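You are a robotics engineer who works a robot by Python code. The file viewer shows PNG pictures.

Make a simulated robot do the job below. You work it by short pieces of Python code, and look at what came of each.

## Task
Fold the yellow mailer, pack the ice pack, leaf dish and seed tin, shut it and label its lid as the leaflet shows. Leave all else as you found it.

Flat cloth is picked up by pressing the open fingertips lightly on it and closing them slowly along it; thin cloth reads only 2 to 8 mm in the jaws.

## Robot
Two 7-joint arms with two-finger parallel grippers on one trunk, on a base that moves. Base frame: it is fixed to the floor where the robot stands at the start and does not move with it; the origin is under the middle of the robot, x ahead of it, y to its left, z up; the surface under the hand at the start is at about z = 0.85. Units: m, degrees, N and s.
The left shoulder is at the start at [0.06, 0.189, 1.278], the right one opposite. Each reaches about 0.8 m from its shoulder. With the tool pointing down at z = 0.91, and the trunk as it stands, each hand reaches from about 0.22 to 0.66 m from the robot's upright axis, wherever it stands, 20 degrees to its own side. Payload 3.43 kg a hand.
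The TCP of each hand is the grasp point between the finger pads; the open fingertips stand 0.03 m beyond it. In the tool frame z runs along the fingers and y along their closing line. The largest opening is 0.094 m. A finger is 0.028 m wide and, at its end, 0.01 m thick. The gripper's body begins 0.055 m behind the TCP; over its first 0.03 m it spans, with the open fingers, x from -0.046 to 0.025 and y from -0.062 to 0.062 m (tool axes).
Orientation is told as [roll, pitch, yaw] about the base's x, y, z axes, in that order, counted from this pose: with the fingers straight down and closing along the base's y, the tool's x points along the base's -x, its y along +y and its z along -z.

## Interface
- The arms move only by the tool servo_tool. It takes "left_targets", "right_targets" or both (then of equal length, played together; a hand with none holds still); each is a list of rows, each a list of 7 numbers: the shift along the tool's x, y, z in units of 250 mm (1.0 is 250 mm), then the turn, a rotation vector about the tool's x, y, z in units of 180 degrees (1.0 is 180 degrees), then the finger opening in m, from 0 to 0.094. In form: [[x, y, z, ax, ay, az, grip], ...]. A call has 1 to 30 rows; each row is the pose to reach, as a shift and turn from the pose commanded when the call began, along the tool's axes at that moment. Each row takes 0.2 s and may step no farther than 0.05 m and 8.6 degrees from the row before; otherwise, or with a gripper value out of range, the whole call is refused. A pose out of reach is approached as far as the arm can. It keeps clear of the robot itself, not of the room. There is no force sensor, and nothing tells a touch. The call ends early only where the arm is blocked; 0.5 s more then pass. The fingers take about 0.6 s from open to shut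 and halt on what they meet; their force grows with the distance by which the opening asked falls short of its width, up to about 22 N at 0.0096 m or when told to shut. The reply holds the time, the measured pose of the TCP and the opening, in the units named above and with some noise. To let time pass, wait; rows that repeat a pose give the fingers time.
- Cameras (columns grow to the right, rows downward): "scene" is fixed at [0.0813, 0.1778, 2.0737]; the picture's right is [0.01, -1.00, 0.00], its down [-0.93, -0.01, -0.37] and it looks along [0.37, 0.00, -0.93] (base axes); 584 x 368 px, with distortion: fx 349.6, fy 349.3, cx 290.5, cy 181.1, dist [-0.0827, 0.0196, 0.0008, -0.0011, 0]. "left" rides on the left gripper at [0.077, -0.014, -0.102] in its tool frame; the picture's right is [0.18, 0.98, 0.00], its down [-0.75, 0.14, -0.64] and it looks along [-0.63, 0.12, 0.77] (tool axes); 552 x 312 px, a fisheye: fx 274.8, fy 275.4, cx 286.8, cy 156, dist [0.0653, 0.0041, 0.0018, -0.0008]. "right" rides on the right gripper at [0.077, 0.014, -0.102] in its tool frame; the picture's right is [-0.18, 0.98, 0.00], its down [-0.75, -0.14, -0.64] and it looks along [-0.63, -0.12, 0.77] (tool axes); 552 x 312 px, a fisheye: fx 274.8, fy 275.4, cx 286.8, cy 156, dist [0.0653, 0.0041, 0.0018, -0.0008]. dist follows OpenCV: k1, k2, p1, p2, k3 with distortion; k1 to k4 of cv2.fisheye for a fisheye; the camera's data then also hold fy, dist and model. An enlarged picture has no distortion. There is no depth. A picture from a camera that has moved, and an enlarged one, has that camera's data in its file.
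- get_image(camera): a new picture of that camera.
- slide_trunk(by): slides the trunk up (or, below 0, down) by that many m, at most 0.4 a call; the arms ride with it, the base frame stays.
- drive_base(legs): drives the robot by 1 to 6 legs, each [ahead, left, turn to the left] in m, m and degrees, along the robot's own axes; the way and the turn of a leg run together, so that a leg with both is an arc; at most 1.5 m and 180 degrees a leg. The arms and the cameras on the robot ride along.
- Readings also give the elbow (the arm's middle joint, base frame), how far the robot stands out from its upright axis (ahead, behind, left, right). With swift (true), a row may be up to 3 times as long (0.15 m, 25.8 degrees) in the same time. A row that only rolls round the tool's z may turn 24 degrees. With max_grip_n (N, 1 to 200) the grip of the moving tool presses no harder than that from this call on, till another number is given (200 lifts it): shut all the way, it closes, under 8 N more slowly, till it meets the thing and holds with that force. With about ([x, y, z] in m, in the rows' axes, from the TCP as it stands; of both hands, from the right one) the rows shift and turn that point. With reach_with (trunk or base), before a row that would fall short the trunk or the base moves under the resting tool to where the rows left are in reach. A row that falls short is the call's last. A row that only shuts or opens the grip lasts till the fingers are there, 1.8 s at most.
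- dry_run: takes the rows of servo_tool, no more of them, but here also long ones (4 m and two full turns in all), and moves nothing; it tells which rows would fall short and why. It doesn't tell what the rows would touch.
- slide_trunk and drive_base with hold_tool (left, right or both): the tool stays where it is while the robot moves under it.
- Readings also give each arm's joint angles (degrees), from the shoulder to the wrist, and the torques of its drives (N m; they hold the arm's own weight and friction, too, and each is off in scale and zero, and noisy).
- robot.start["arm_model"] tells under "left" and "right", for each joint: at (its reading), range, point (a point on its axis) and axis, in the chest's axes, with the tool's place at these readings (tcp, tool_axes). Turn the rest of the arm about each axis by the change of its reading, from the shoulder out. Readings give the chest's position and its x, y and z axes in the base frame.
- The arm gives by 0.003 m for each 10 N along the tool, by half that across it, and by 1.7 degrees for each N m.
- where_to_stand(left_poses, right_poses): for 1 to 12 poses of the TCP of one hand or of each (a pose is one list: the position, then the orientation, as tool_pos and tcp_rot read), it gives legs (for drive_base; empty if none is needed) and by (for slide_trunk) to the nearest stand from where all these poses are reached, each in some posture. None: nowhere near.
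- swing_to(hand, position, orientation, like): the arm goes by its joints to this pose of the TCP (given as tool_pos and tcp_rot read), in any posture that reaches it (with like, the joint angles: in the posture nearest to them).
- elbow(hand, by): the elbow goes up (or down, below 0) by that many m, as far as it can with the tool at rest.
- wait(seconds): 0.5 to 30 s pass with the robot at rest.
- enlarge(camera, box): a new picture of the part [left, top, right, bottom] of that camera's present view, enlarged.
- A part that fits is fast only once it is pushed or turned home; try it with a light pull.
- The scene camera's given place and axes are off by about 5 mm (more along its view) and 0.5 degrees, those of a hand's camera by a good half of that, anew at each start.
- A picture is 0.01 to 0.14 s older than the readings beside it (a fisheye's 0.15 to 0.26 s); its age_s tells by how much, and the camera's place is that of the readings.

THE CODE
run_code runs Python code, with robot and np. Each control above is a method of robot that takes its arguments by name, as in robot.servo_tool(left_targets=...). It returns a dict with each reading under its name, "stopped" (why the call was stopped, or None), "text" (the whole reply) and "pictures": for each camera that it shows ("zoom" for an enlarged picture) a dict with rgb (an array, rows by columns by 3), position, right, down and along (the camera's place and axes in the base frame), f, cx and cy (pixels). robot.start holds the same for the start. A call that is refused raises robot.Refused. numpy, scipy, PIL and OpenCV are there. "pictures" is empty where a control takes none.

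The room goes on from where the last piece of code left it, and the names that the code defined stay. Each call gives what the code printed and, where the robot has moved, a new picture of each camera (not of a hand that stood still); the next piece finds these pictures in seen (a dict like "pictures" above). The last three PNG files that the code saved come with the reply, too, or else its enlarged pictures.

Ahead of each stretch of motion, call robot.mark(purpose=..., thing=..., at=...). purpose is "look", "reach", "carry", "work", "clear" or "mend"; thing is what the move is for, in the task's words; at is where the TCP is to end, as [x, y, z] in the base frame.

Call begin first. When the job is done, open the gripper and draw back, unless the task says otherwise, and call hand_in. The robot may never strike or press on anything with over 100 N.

Request:
begin()

```text
The code runs in /workdir/runs/start0.
t: 0.0
left_tool_pos: [0.3921, 0.3868, 1.0463]
left_tcp_rot: [0.0, 0.1, 0.0]
left_finger_gap: 0.094
left_joint angles: [30.9, 33.3, 19.2, 101.2, 0.0, 26.3, -31.0]
left_joint torques: [0.27, -12.61, -8.51, -3.34, -0.06, -0.02, -0.02]
left_elbow: [0.259, 0.3093, 1.4808]
right_tool_pos: [0.4012, -0.3002, 1.046]
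right_tcp_rot: [0.1, 0.1, -0.1]
right_finger_gap: 0.0941
right_joint angles: [18.2, 26.3, 27.2, 103.4, 0.0, 23.1, -18.2]
right_joint torques: [0.42, -12.42, -7.16, -0.61, -0.01, 0.03, 0.01]
right_elbow: [0.266, -0.2574, 1.4861]
trunk travel left (down, up): [-0.85, 0.14]
robot x, y, heading: [-0.0006, -0.0005, -0.2]
stands out: [0.451, 0.23, 0.449, 0.362]
chest position: [0.0025, -0.0003, 1.2769]
chest axes: [[1.0, 0.0, -0.0017], [0.0, 1.0, -0.0003], [0.0017, 0.0003, 1.0]]
at 0 s; pictures: scene, right, left
```

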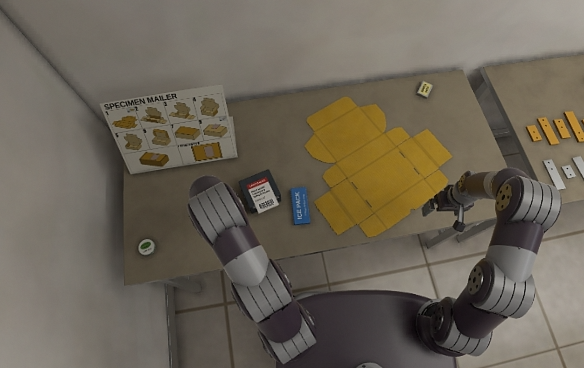

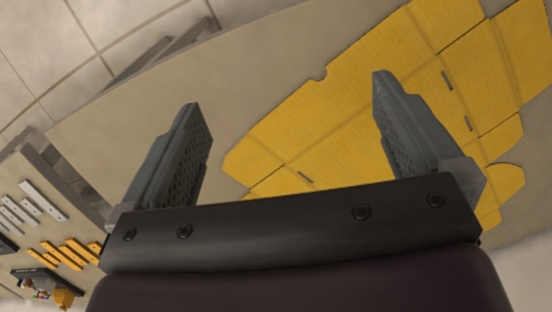

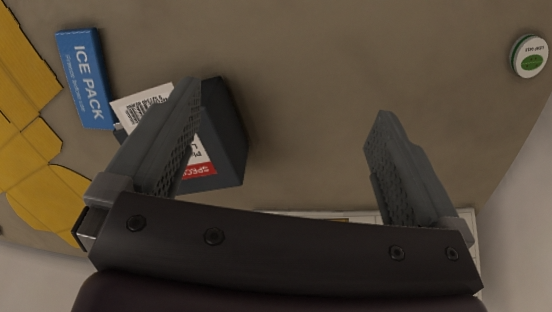

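```python
from PIL import Image
r=robot.enlarge(camera="scene",box=[95,80,245,180])
print(r['text'])
z=r['pictures']['zoom']; print(z['rgb'].shape, {k:v for k,v in z.items() if k!='rgb'})
print({k:v for k,v in robot.start.items() if k not in('pictures','text')})
print({k:v for k,v in robot.start['pictures']['scene'].items() if k!='rgb'})
Image.fromarray(z['rgb']).save('a.png')
r=robot.enlarge(camera="scene",box=[280,80,480,250]);Image.fromarray(r['pictures']['zoom']['rgb']).save('b.png')
r=robot.enlarge(camera="scene",box=[220,155,330,235]);Image.fromarray(r['pictures']['zoom']['rgb']).save('c.png')
```

```text
3.60 times; it has an f, cx and cy of its own
(372, 584, 3) {'position': array([0.0813, 0.1778, 2.0737]), 'right': array([ 0.0057, -1.    ,  0.    ]), 'down': array([-0.9298, -0.0053, -0.368 ]), 'along': array([ 0.3679,  0.0021, -0.9298]), 'f': 1259.3, 'cx': 736.8, 'cy': 376.2, 'age_s': 0.033}
{'stopped': None, 't': 0.0, 'left_tool_pos': [0.3921, 0.3868, 1.0463], 'left_tcp_rot': [0.0, 0.1, 0.0], 'left_finger_gap': 0.094, 'left_joint angles': [30.9, 33.3, 19.2, 101.2, 0.0, 26.3, -31.0], 'left_joint torques': [0.27, -12.61, -8.51, -3.34, -0.06, -0.02, -0.02], 'left_elbow': [0.259, 0.3093, 1.4808], 'right_tool_pos': [0.4012, -0.3002, 1.046], 'right_tcp_rot': [0.1, 0.1, -0.1], 'right_finger_gap': 0.0941, 'right_joint angles': [18.2, 26.3, 27.2, 103.4, 0.0, 23.1, -18.2], 'right_joint torques': [0.42, -12.42, -7.16, -0.61, -0.01, 0.03, 0.01], 'right_elbow': [0.266, -0.2574, 1.4861], 'trunk travel left (down, up)': [-0.85, 0.14], 'robot x, y, heading': [-0.0006, -0.0005, -0.2], 'stands out': [0.451, 0.23, 0.449, 0.362], 'chest position': [0.0025, -0.0003, 1.2769], 'chest axes': [[1.0, 0.0, -0.0017], [0.0, 1.0, -0.0003], [0.0017, 0.0003, 1.0]], 'arm_model': {'left': {'at':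 [30.94, 33.3, 19.18, 101.23, 0.03, 26.25, -30.97], 'range': [[-129.0, 129.0], [-18.0, 155.0], [-26.0, 95.0], [2.0, 147.0], [-164.0, 164.0], [-115.0, 55.0], [-172.0, 172.0]], 'point': [[0.0581, 0.1885, -0.0994], [0.0579, 0.1885, 0.0006], [0.1324, 0.2332, 0.1334], [0.2584, 0.3088, 0.2028], [0.3181, 0.3445, 0.1407], [0.3882, 0.3864, -0.0241], [0.3884, 0.3865, -0.0941]], 'axis': [[-0.0017, -0.0003, 1.0], [-0.5141, 0.8577, -0.0006], [-0.5141, 0.8577, -0.0006], [-0.5141, 0.8577, -0.0006], [-0.3814, -0.228, 0.8959], [-0.5146, 0.8575, -0.0009], [-0.0023, -0.0004, 1.0]], 'slides': [False, False, False, False, False, False, False], 'tcp': [0.3887, 0.3865, -0.2291], 'tool_axes': [[-1.0, 0.0001, -0.0023], [0.0001, 1.0, 0.0004], [0.0023, 0.0004, -1.0]]}, 'right': {'at': [18.15, 26.27, 27.19, 103.42, 0.02, 23.08, -18.17], 'range': [[-129.0, 129.0], [-18.0, 155.0], [-26.0, 95.0], [2.0, 147.0], [-164.0, 164.0], [-115.0, 55.0], [-172.0, 172.0]], 'point': [[0.0581, -0.1892, -0.0996], [0.0579, -0.1892, 0.0004], [0.1244, -0.2111, 0.1429], [0.2651, -0.2573, 0.2098], [0.3278, -0.2778, 0.1439], [0.3967, -0.3003, -0.0251], [0.3969, -0.3003, -0.0951]], 'axis': [[0.0017, 0.0003, -1.0], [0.3115, 0.9502, 0.0008], [0.3115, 0.9502, 0.0008], [0.3115, 0.9502, 0.0008], [0.3746, -0.1221, -0.9191], [0.3119, 0.9501, 0.0009], [0.0024, 0.0002, -1.0]], 'slides': [False, False, False, False, False, False, False], 'tcp': [0.3972, -0.3002, -0.2301], 'tool_axes': [[-1.0, 0.0, -0.0024], [0.0, 1.0, 0.0002], [0.0024, 0.0002, -1.0]]}}}
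{'position': array([0.0813, 0.1778, 2.0737]), 'right': array([ 0.0057, -1.    ,  0.    ]), 'down': array([-0.9298, -0.0053, -0.368 ]), 'along': array([ 0.3679,  0.0021, -0.9298]), 'f': 349.6, 'cx': 290.5, 'cy': 181.1, 'fy': 349.3, 'dist': array([-0.0827,  0.0196,  0.0008, -0.0011,  0.    ]), 'model': 'radial', 'age_s': 0.033}
at 0 s; pictures: a.png, b.png, c.png
```

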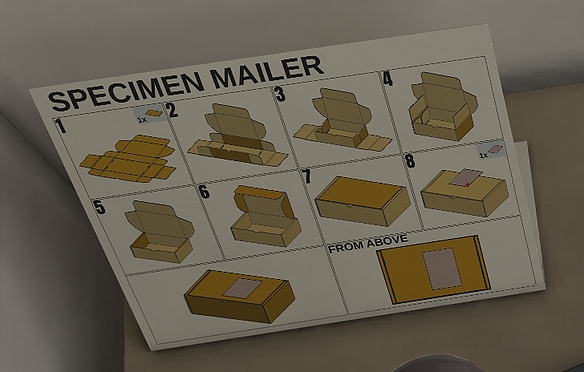

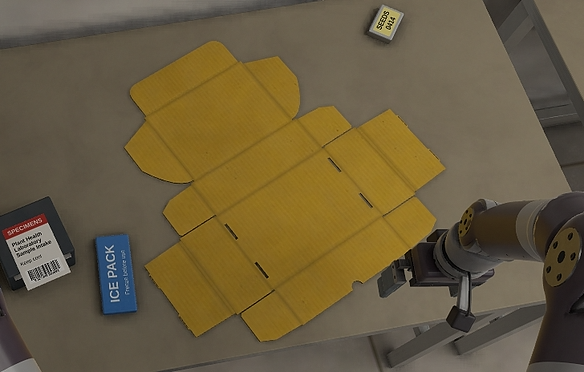

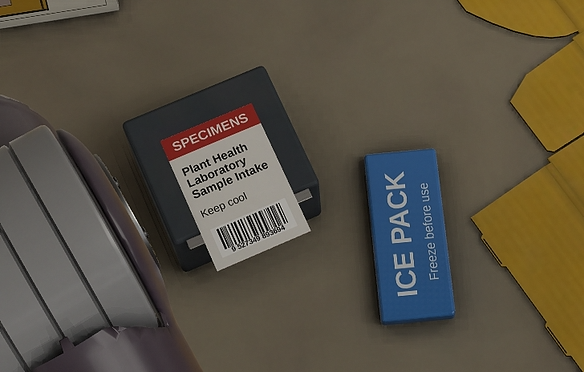

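```python
def zoom(cam,box,name=None,up=1):
    r=robot.enlarge(camera=cam,box=box); z=r['pictures']['zoom']
    if name:
        im=Image.fromarray(z['rgb'])
        if up!=1: im=im.resize((int(im.width*up),int(im.height*up)),Image.LANCZOS)
        im.save(name)
    return z
z=zoom('scene',[105,98,170,138],'a.png',2)
z=zoom('scene',[163,92,228,135],'b.png',2)
z=zoom('scene',[110,122,177,160],'c.png',2)
```

```text
at 0 s; pictures: a.png, b.png, c.png
```

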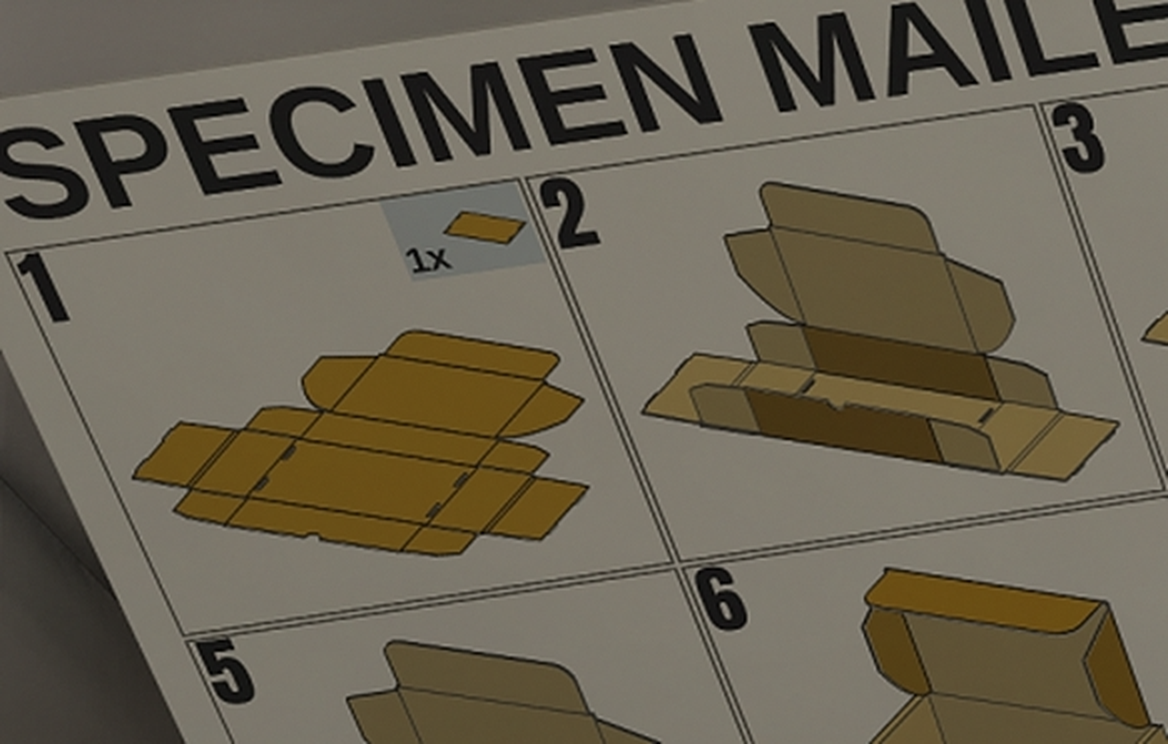

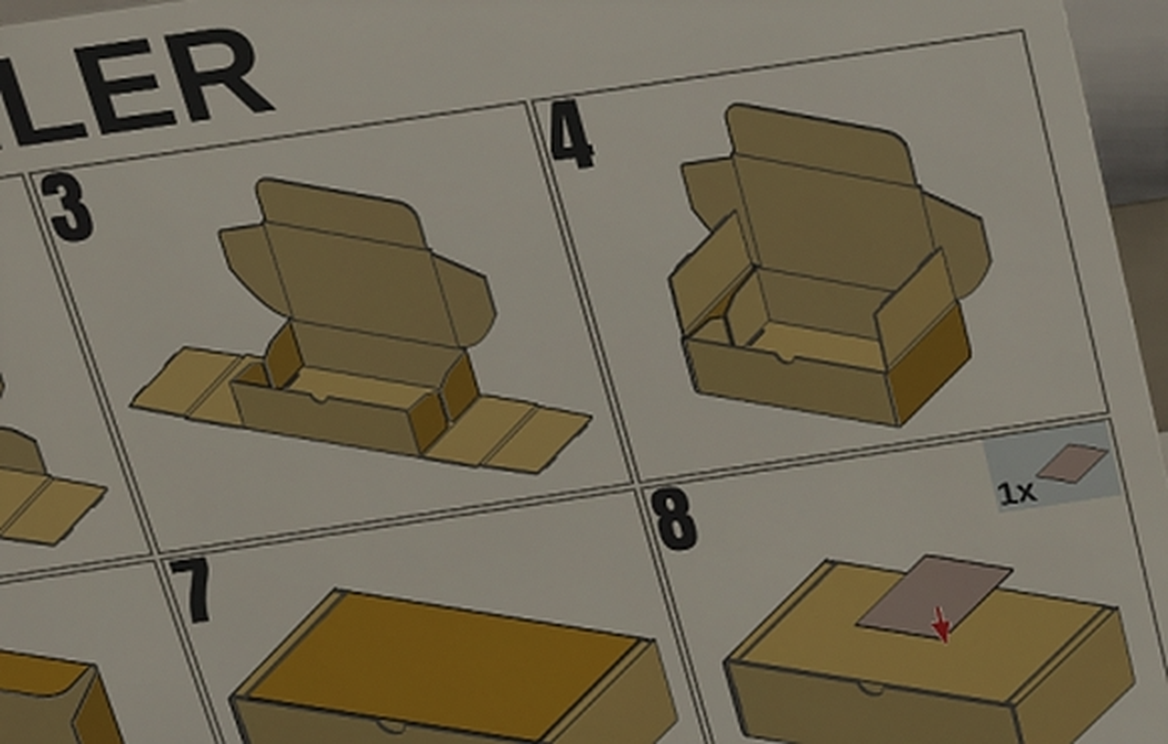

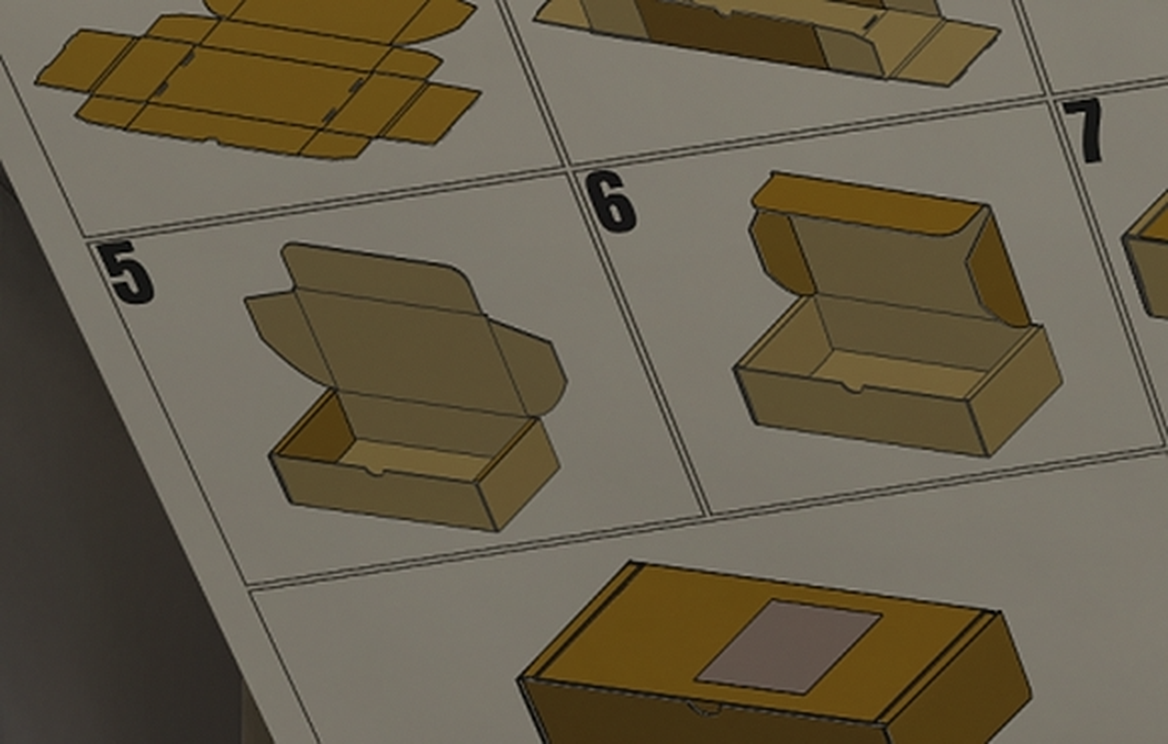

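```python
z=zoom('scene',[168,112,235,148],'a.png',2)
z=zoom('scene',[172,135,240,172],'b.png',2)
z=zoom('scene',[125,140,185,175],'c.png',2)
```

```text
at 0 s; pictures: a.png, b.png, c.png
```

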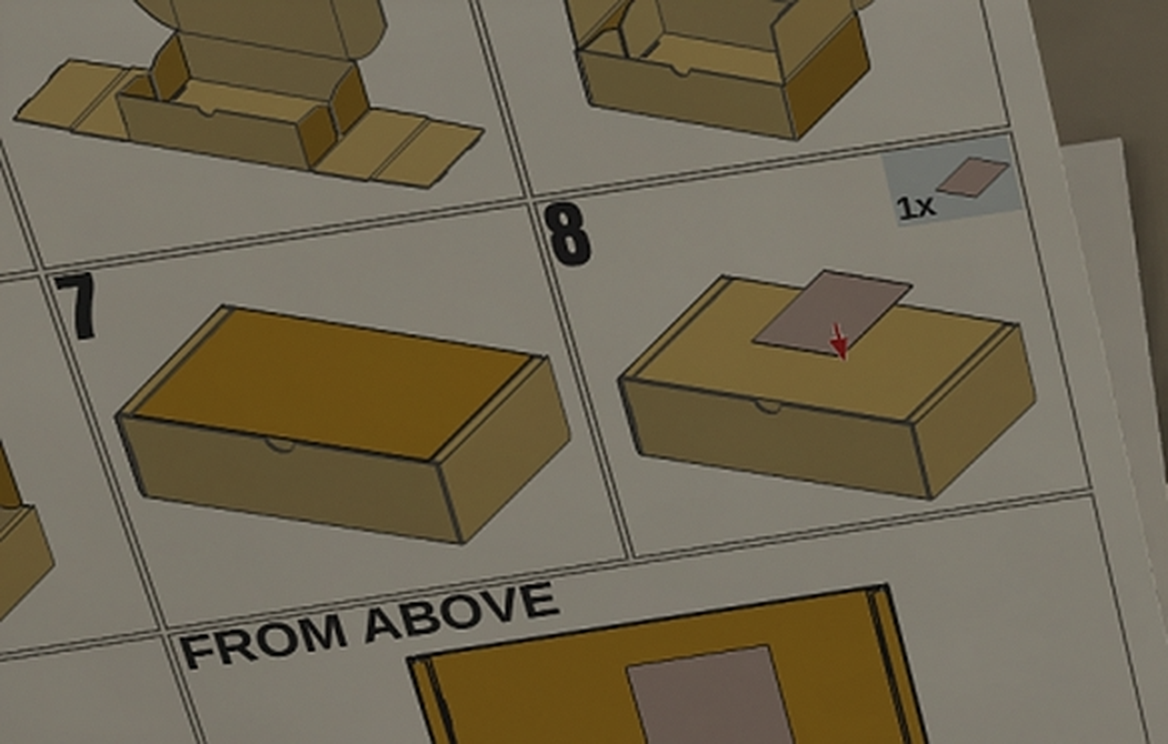

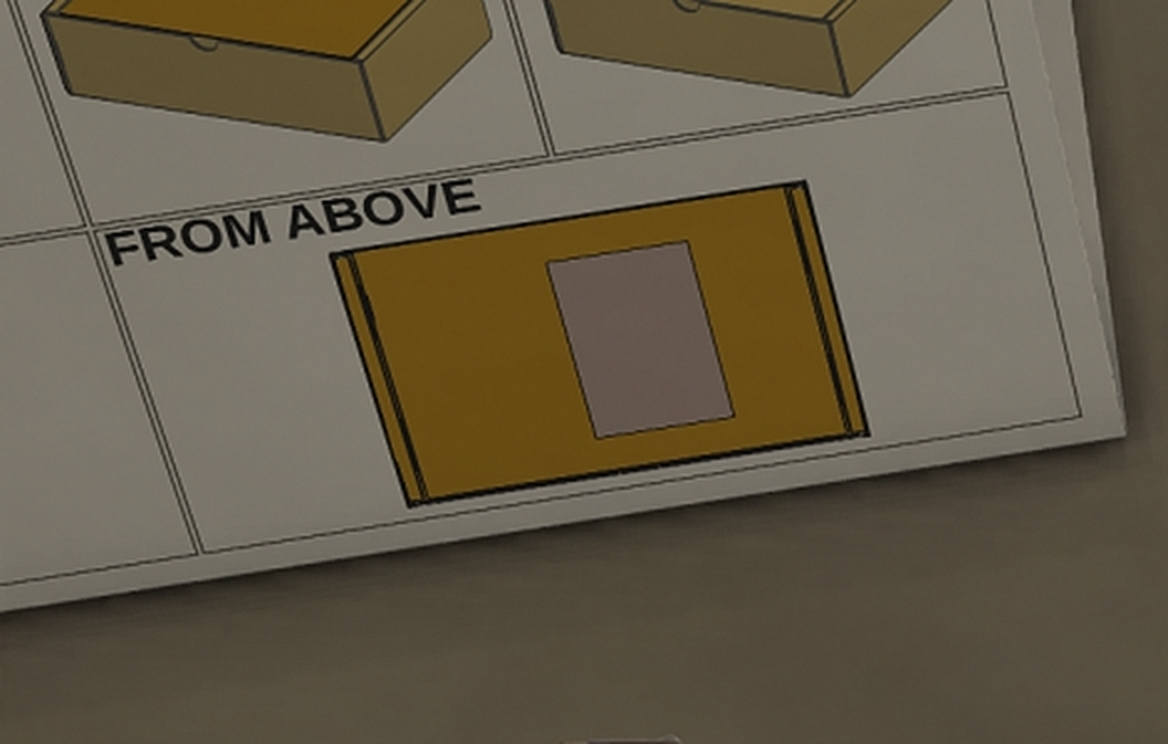

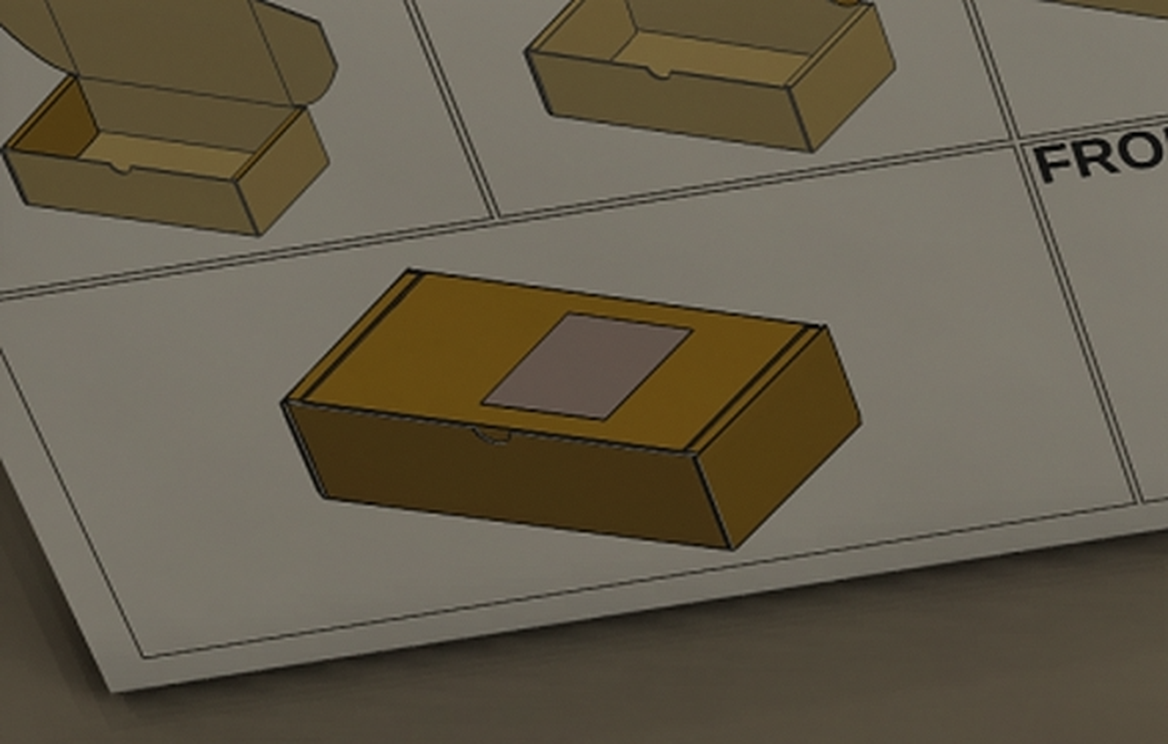

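```python
import cv2
from scipy.spatial.transform import Rotation as Rot
np.set_printoptions(precision=4,suppress=True,linewidth=160)
def proj(c,P):
    P=np.atleast_2d(np.asarray(P,float)); d=P-np.asarray(c['position'])
    x=d@np.asarray(c['right']); y=d@np.asarray(c['down']); z=d@np.asarray(c['along'])
    fx=c['f']; fy=c.get('fy',fx); m=c.get('model')
    if m=='radial':
        a=x/z;b=y/z;k1,k2,p1,p2,k3=c['dist'];r2=a*a+b*b;s=1+k1*r2+k2*r2**2+k3*r2**3
        a,b=a*s+2*p1*a*b+p2*(r2+2*a*a), b*s+p1*(r2+2*b*b)+2*p2*a*b
    elif m is not None:
        r=np.hypot(x,y);th=np.arctan2(r,z);k=c['dist'];td=th*(1+k[0]*th**2+k[1]*th**4+k[2]*th**6+k[3]*th**8)
        a=x/np.maximum(r,1e-12)*td;b=y/np.maximum(r,1e-12)*td
    else:
        zz=np.where(z>1e-6,z,1e-6);a=x/zz;b=y/zz
    return np.stack([a*fx+c['cx'],b*fy+c['cy']],-1)
def ray(c,uv):
    uv=np.asarray(uv,float);fx=c['f'];fy=c.get('fy',fx);m=c.get('model')
    K=np.array([[fx,0,c['cx']],[0,fy,c['cy']],[0,0,1]])
    if m=='radial': a,b=cv2.undistortPoints(uv.reshape(1,1,2),K,np.asarray(c['dist'],float)).ravel(); v=np.array([a,b,1])
    elif m is not None:
        a=(uv[0]-c['cx'])/fx;b=(uv[1]-c['cy'])/fy;td=np.hypot(a,b);th=td;k=c['dist']
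        for _ in range(20): th=td/(1+k[0]*th**2+k[1]*th**4+k[2]*th**6+k[3]*th**8)
        v=np.array([a/max(td,1e-12)*np.sin(th),b/max(td,1e-12)*np.sin(th),np.cos(th)])
    else: v=np.array([(uv[0]-c['cx'])/fx,(uv[1]-c['cy'])/fy,1])
    d=v[0]*np.asarray(c['right'])+v[1]*np.asarray(c['down'])+v[2]*np.asarray(c['along'])
    return np.asarray(c['position'],float),d/np.linalg.norm(d)
def hit(c,uv,z):
    o,d=ray(c,uv);return o+d*(z-o[2])/d[2]
def tri(obs):
    A=np.zeros((3,3));b=np.zeros(3);rs=[ray(c,uv) for c,uv in obs]
    for o,d in rs: M=np.eye(3)-np.outer(d,d);A+=M;b+=M@o
    p=np.linalg.solve(A,b);return p,[np.linalg.norm(np.cross(p-o,d)) for o,d in rs]
def ortho(cs,O,U,V,ur,vr,res):
    # picture: columns along U, rows along -V
    us=np.arange(ur[0],ur[1],res);vs=np.arange(vr[1],vr[0],-res)
    uu,vv=np.meshgrid(us,vs);P=np.asarray(O)+uu.reshape(-1,1)*np.asarray(U)+vv.reshape(-1,1)*np.asarray(V)
    out=np.zeros((len(vs),len(us),3),np.uint8)
    for c in cs:
        uv=proj(c,P).reshape(len(vs),len(us),2).astype(np.float32)
        im=cv2.remap(c['rgb'],uv[...,0],uv[...,1],cv2.INTER_CUBIC)
        h,w=c['rgb'].shape[:2];ok=(uv[...,0]>1)&(uv[...,0]<w-2)&(uv[...,1]>1)&(uv[...,1]<h-2)
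        out[ok]=im[ok]
    return out
def save(a,name,up=1,gain=1):
    a=np.clip(a.astype(float)*gain,0,255).astype(np.uint8)
    im=Image.fromarray(a)
    if up!=1: im=im.resize((int(im.width*up),int(im.height*up)),Image.LANCZOS)
    im.save(name)
S0=robot.start['pictures']
tiles=[]
for x in range(285,470,60):
    for y in range(85,245,40):
        tiles.append(zoom('scene',[x-10,y-5,x+70,y+45]))
tiles0=tiles
o=ortho(tiles,[0,0,0.852],[0,-1,0],[1,0,0],[-0.15,0.5],[0.3,0.95],0.0005)
save(o,'a.png',1,1.5)
save(S0['right']['rgb'],'b.png',2);save(S0['left']['rgb'],'c.png',2)
print(S0['right'].keys(),S0['right']['model'])
```

```text
dict_keys(['position', 'right', 'down', 'along', 'f', 'cx', 'cy', 'fy', 'dist', 'model', 'age_s', 'rgb']) fisheye
at 0 s; pictures: a.png, b.png, c.png
```

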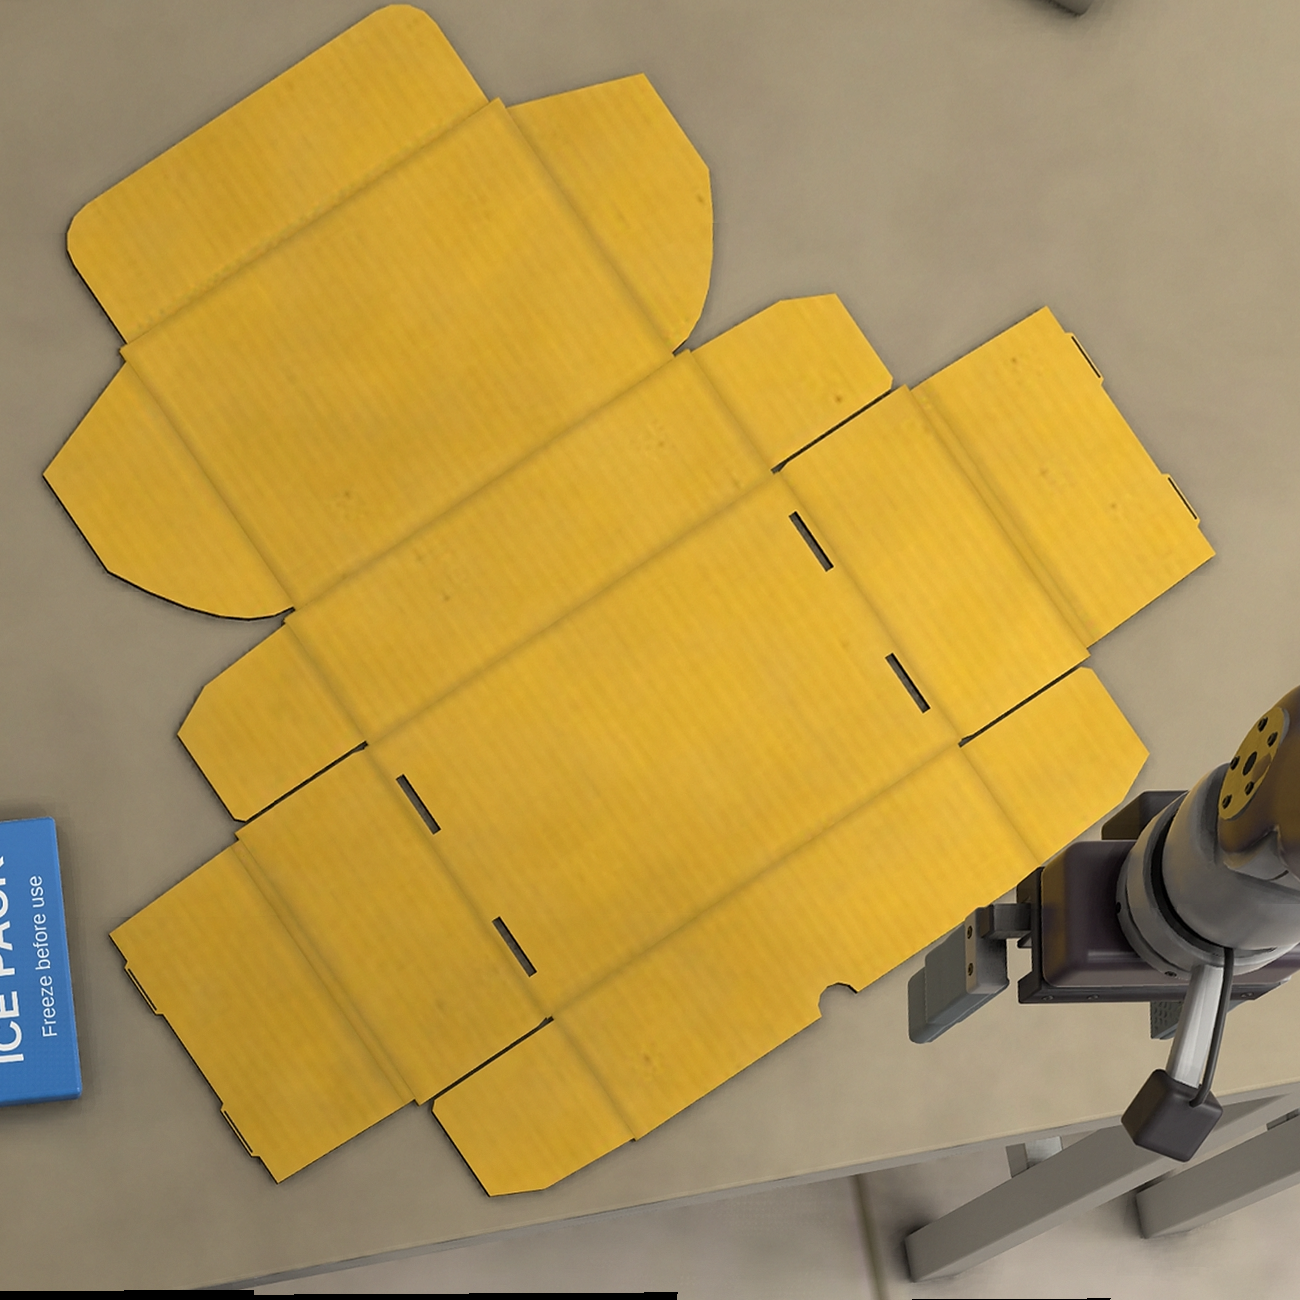

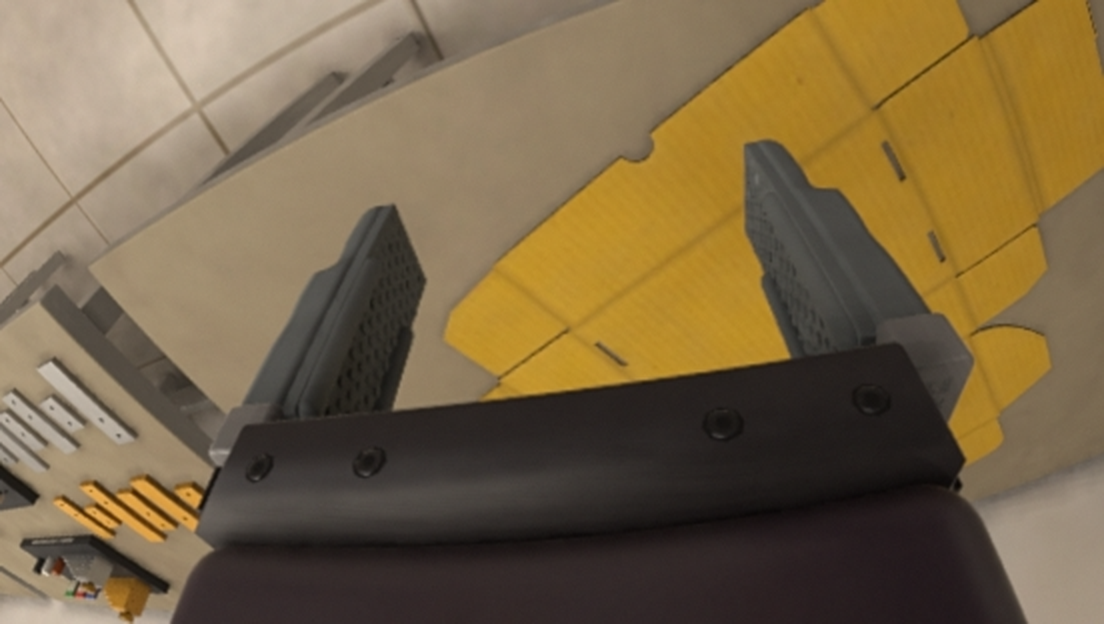

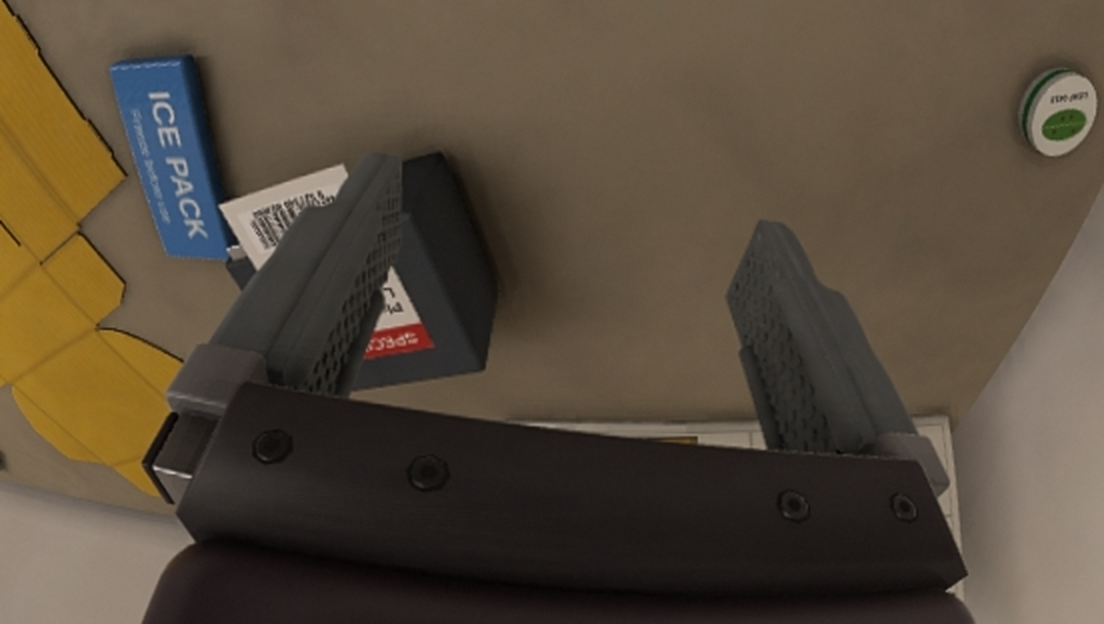

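```python
def frame(cx,cy,ang,z=0.852):
    a=np.radians(ang);return np.array([cx,cy,z]),np.array([np.sin(a),-np.cos(a),0]),np.array([np.cos(a),np.sin(a),0])
def grid(im,ur,vr,res,step=0.02,col=(0,0,255)):
    im=im.copy()
    for u in np.arange(np.ceil(ur[0]/step)*step,ur[1],step):
        x=int(round((u-ur[0])/res));cv2.line(im,(x,0),(x,8),col,1);cv2.putText(im,'%d'%round(u*1000),(x-10,20),0,0.35,col,1)
        for v in np.arange(np.ceil(vr[0]/step)*step,vr[1],step):
            y=int(round((vr[1]-v)/res));cv2.circle(im,(x,y),1,col,-1)
    for v in np.arange(np.ceil(vr[0]/step)*step,vr[1],step):
        y=int(round((vr[1]-v)/res));cv2.putText(im,'%d'%round(v*1000),(2,y+4),0,0.35,col,1)
    return im
O,U,V=frame(0.578,-0.182,33.9)
ur=[-0.32,0.32];vr=[-0.2,0.42]
o=ortho(tiles0,O,U,V,ur,vr,0.0005)
save(grid(np.clip(o*1.5,0,255).astype(np.uint8),ur,vr,0.0005),'a.png')
rt=[zoom('right',[x,y,x+160,y+90]) for x in (200,300,392) for y in (0,70,140)]
lt=[zoom('left',[x,y,x+160,y+90]) for x in (0,) for y in (0,70,140,200)]
o=ortho(rt,O,U,V,ur,vr,0.0005)
save(grid(o,ur,vr,0.0005),'b.png')
o=ortho(lt,O,U,V,ur,vr,0.0005)
save(grid(o,ur,vr,0.0005),'c.png')
```

```text
at 0 s; pictures: a.png, b.png, c.png
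```

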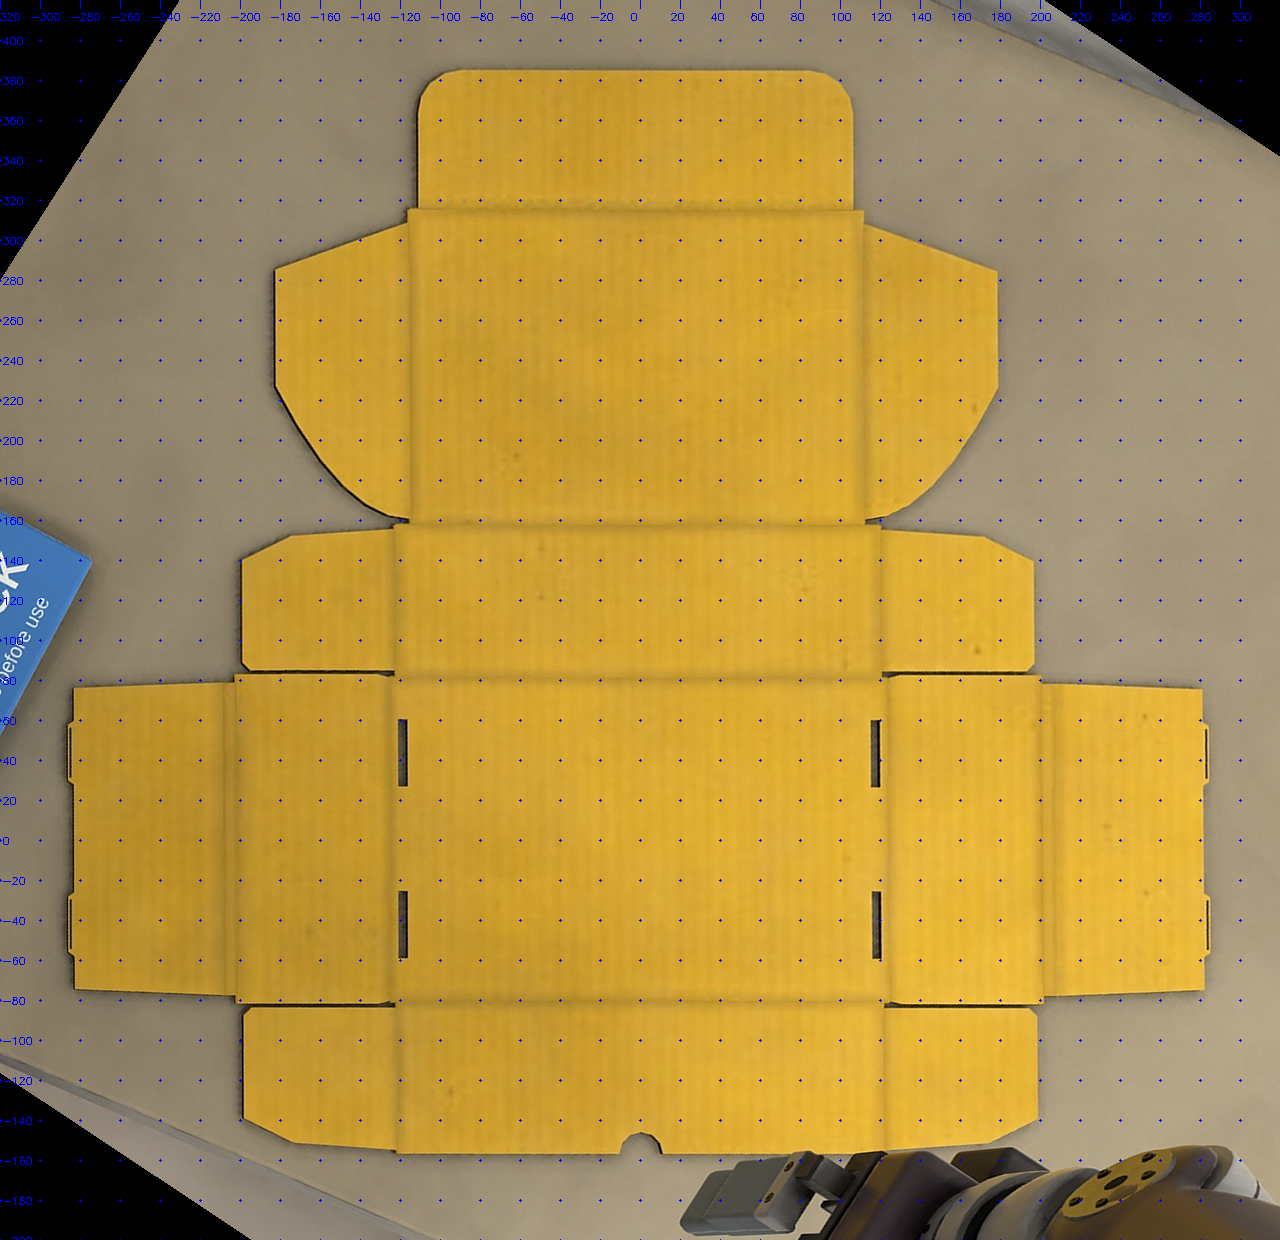

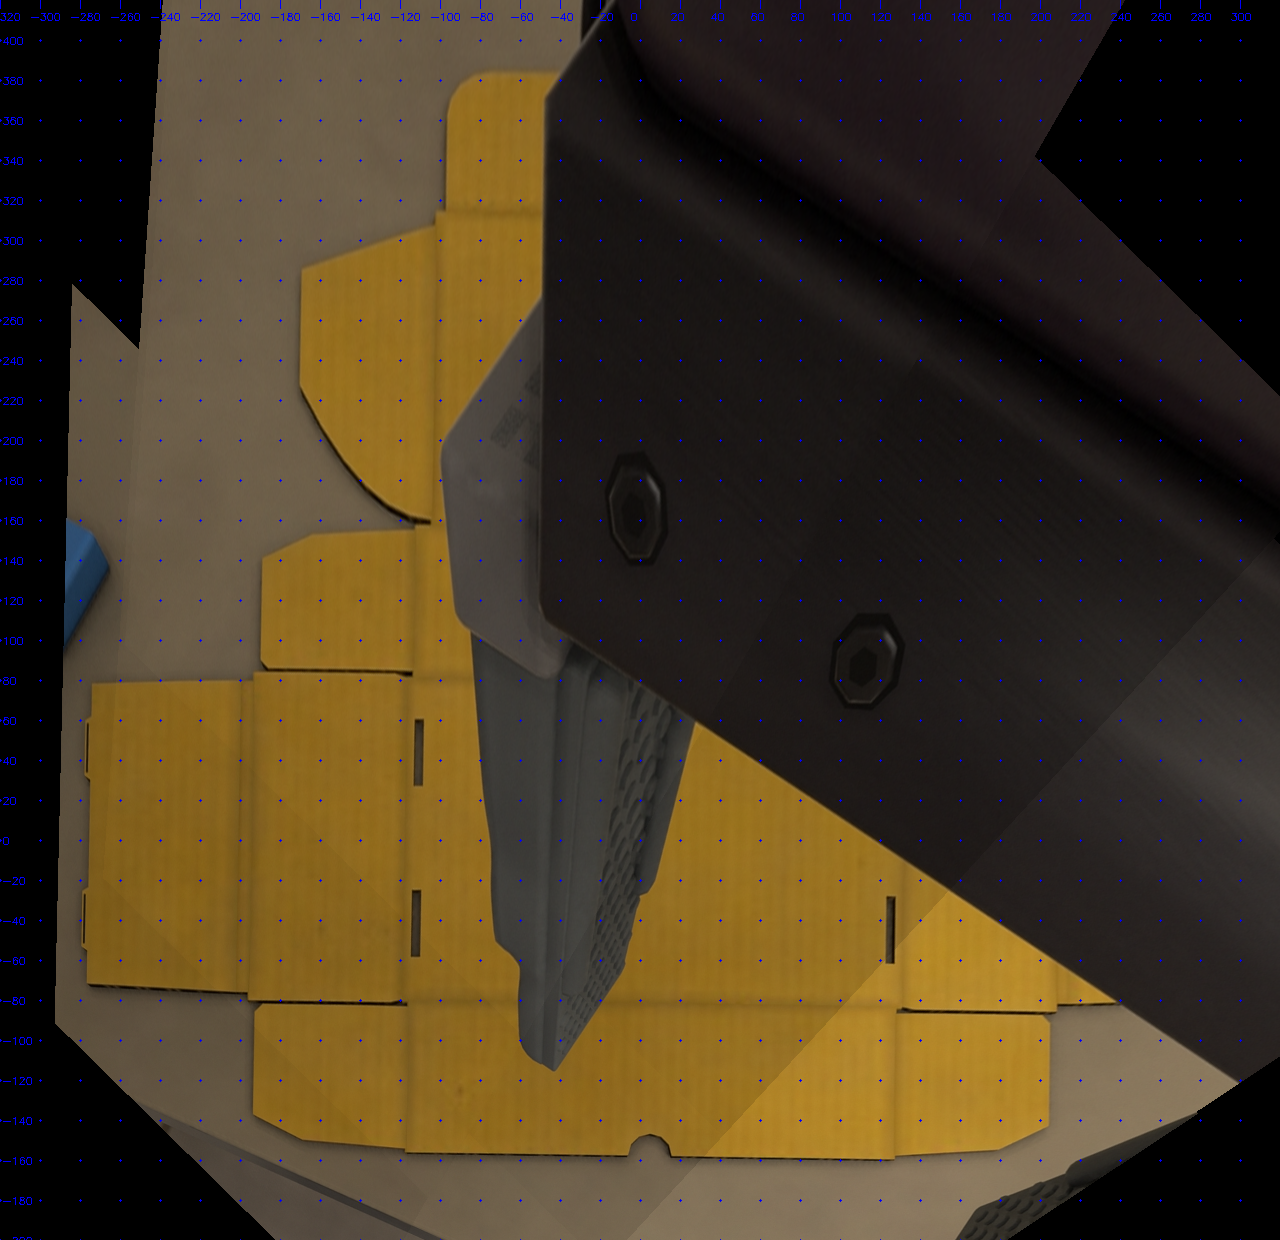

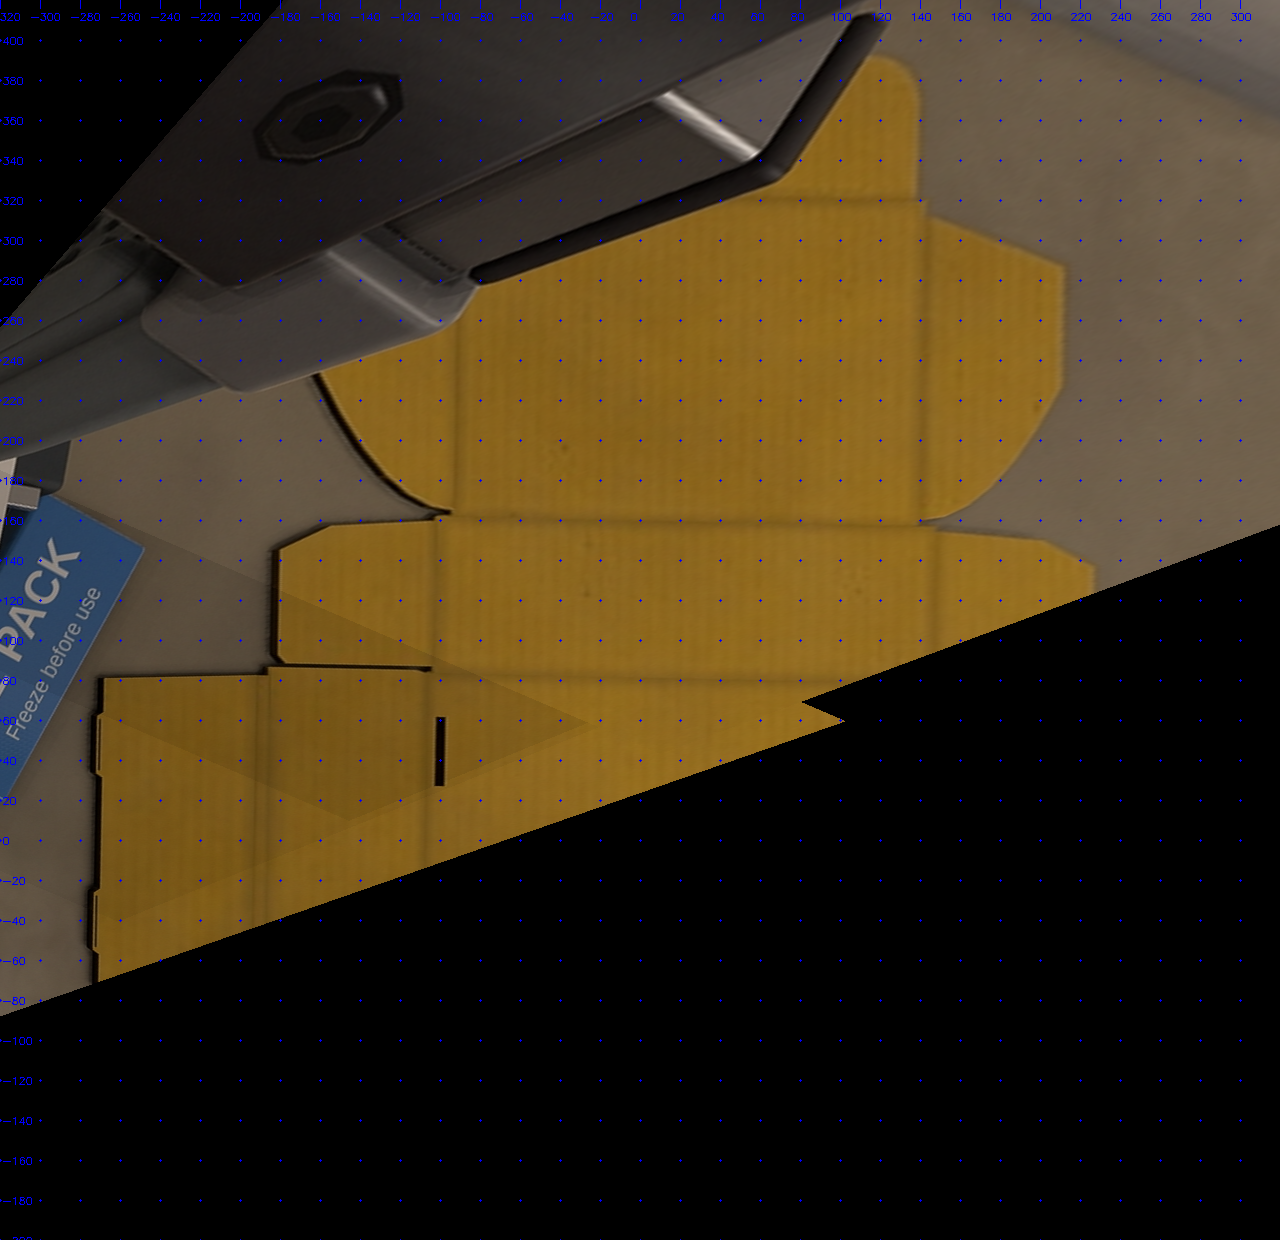

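```python
big=[zoom('scene',[x,y,x+190,y+120]) for x in (100,230,380) for y in (50,140,220)]
ur=[-0.95,0.75];vr=[0.0,1.15]
o=ortho(big,[0,0,0.85],[0,-1,0],[1,0,0],ur,vr,0.0015)
save(grid(np.clip(o*1.5,0,255).astype(np.uint8),ur,vr,0.0015,0.1),'a.png')
z1=zoom('right',[340,55,460,160]);z2=zoom('right',[130,85,250,190])
save(np.vstack([z1['rgb'],z2['rgb']]),'b.png',1.5,1.6)
z3=zoom('scene',[412,185,482,240]);save(z3['rgb'],'c.png',2,2)
```

```text
at 0 s; pictures: a.png, b.png, c.png
```

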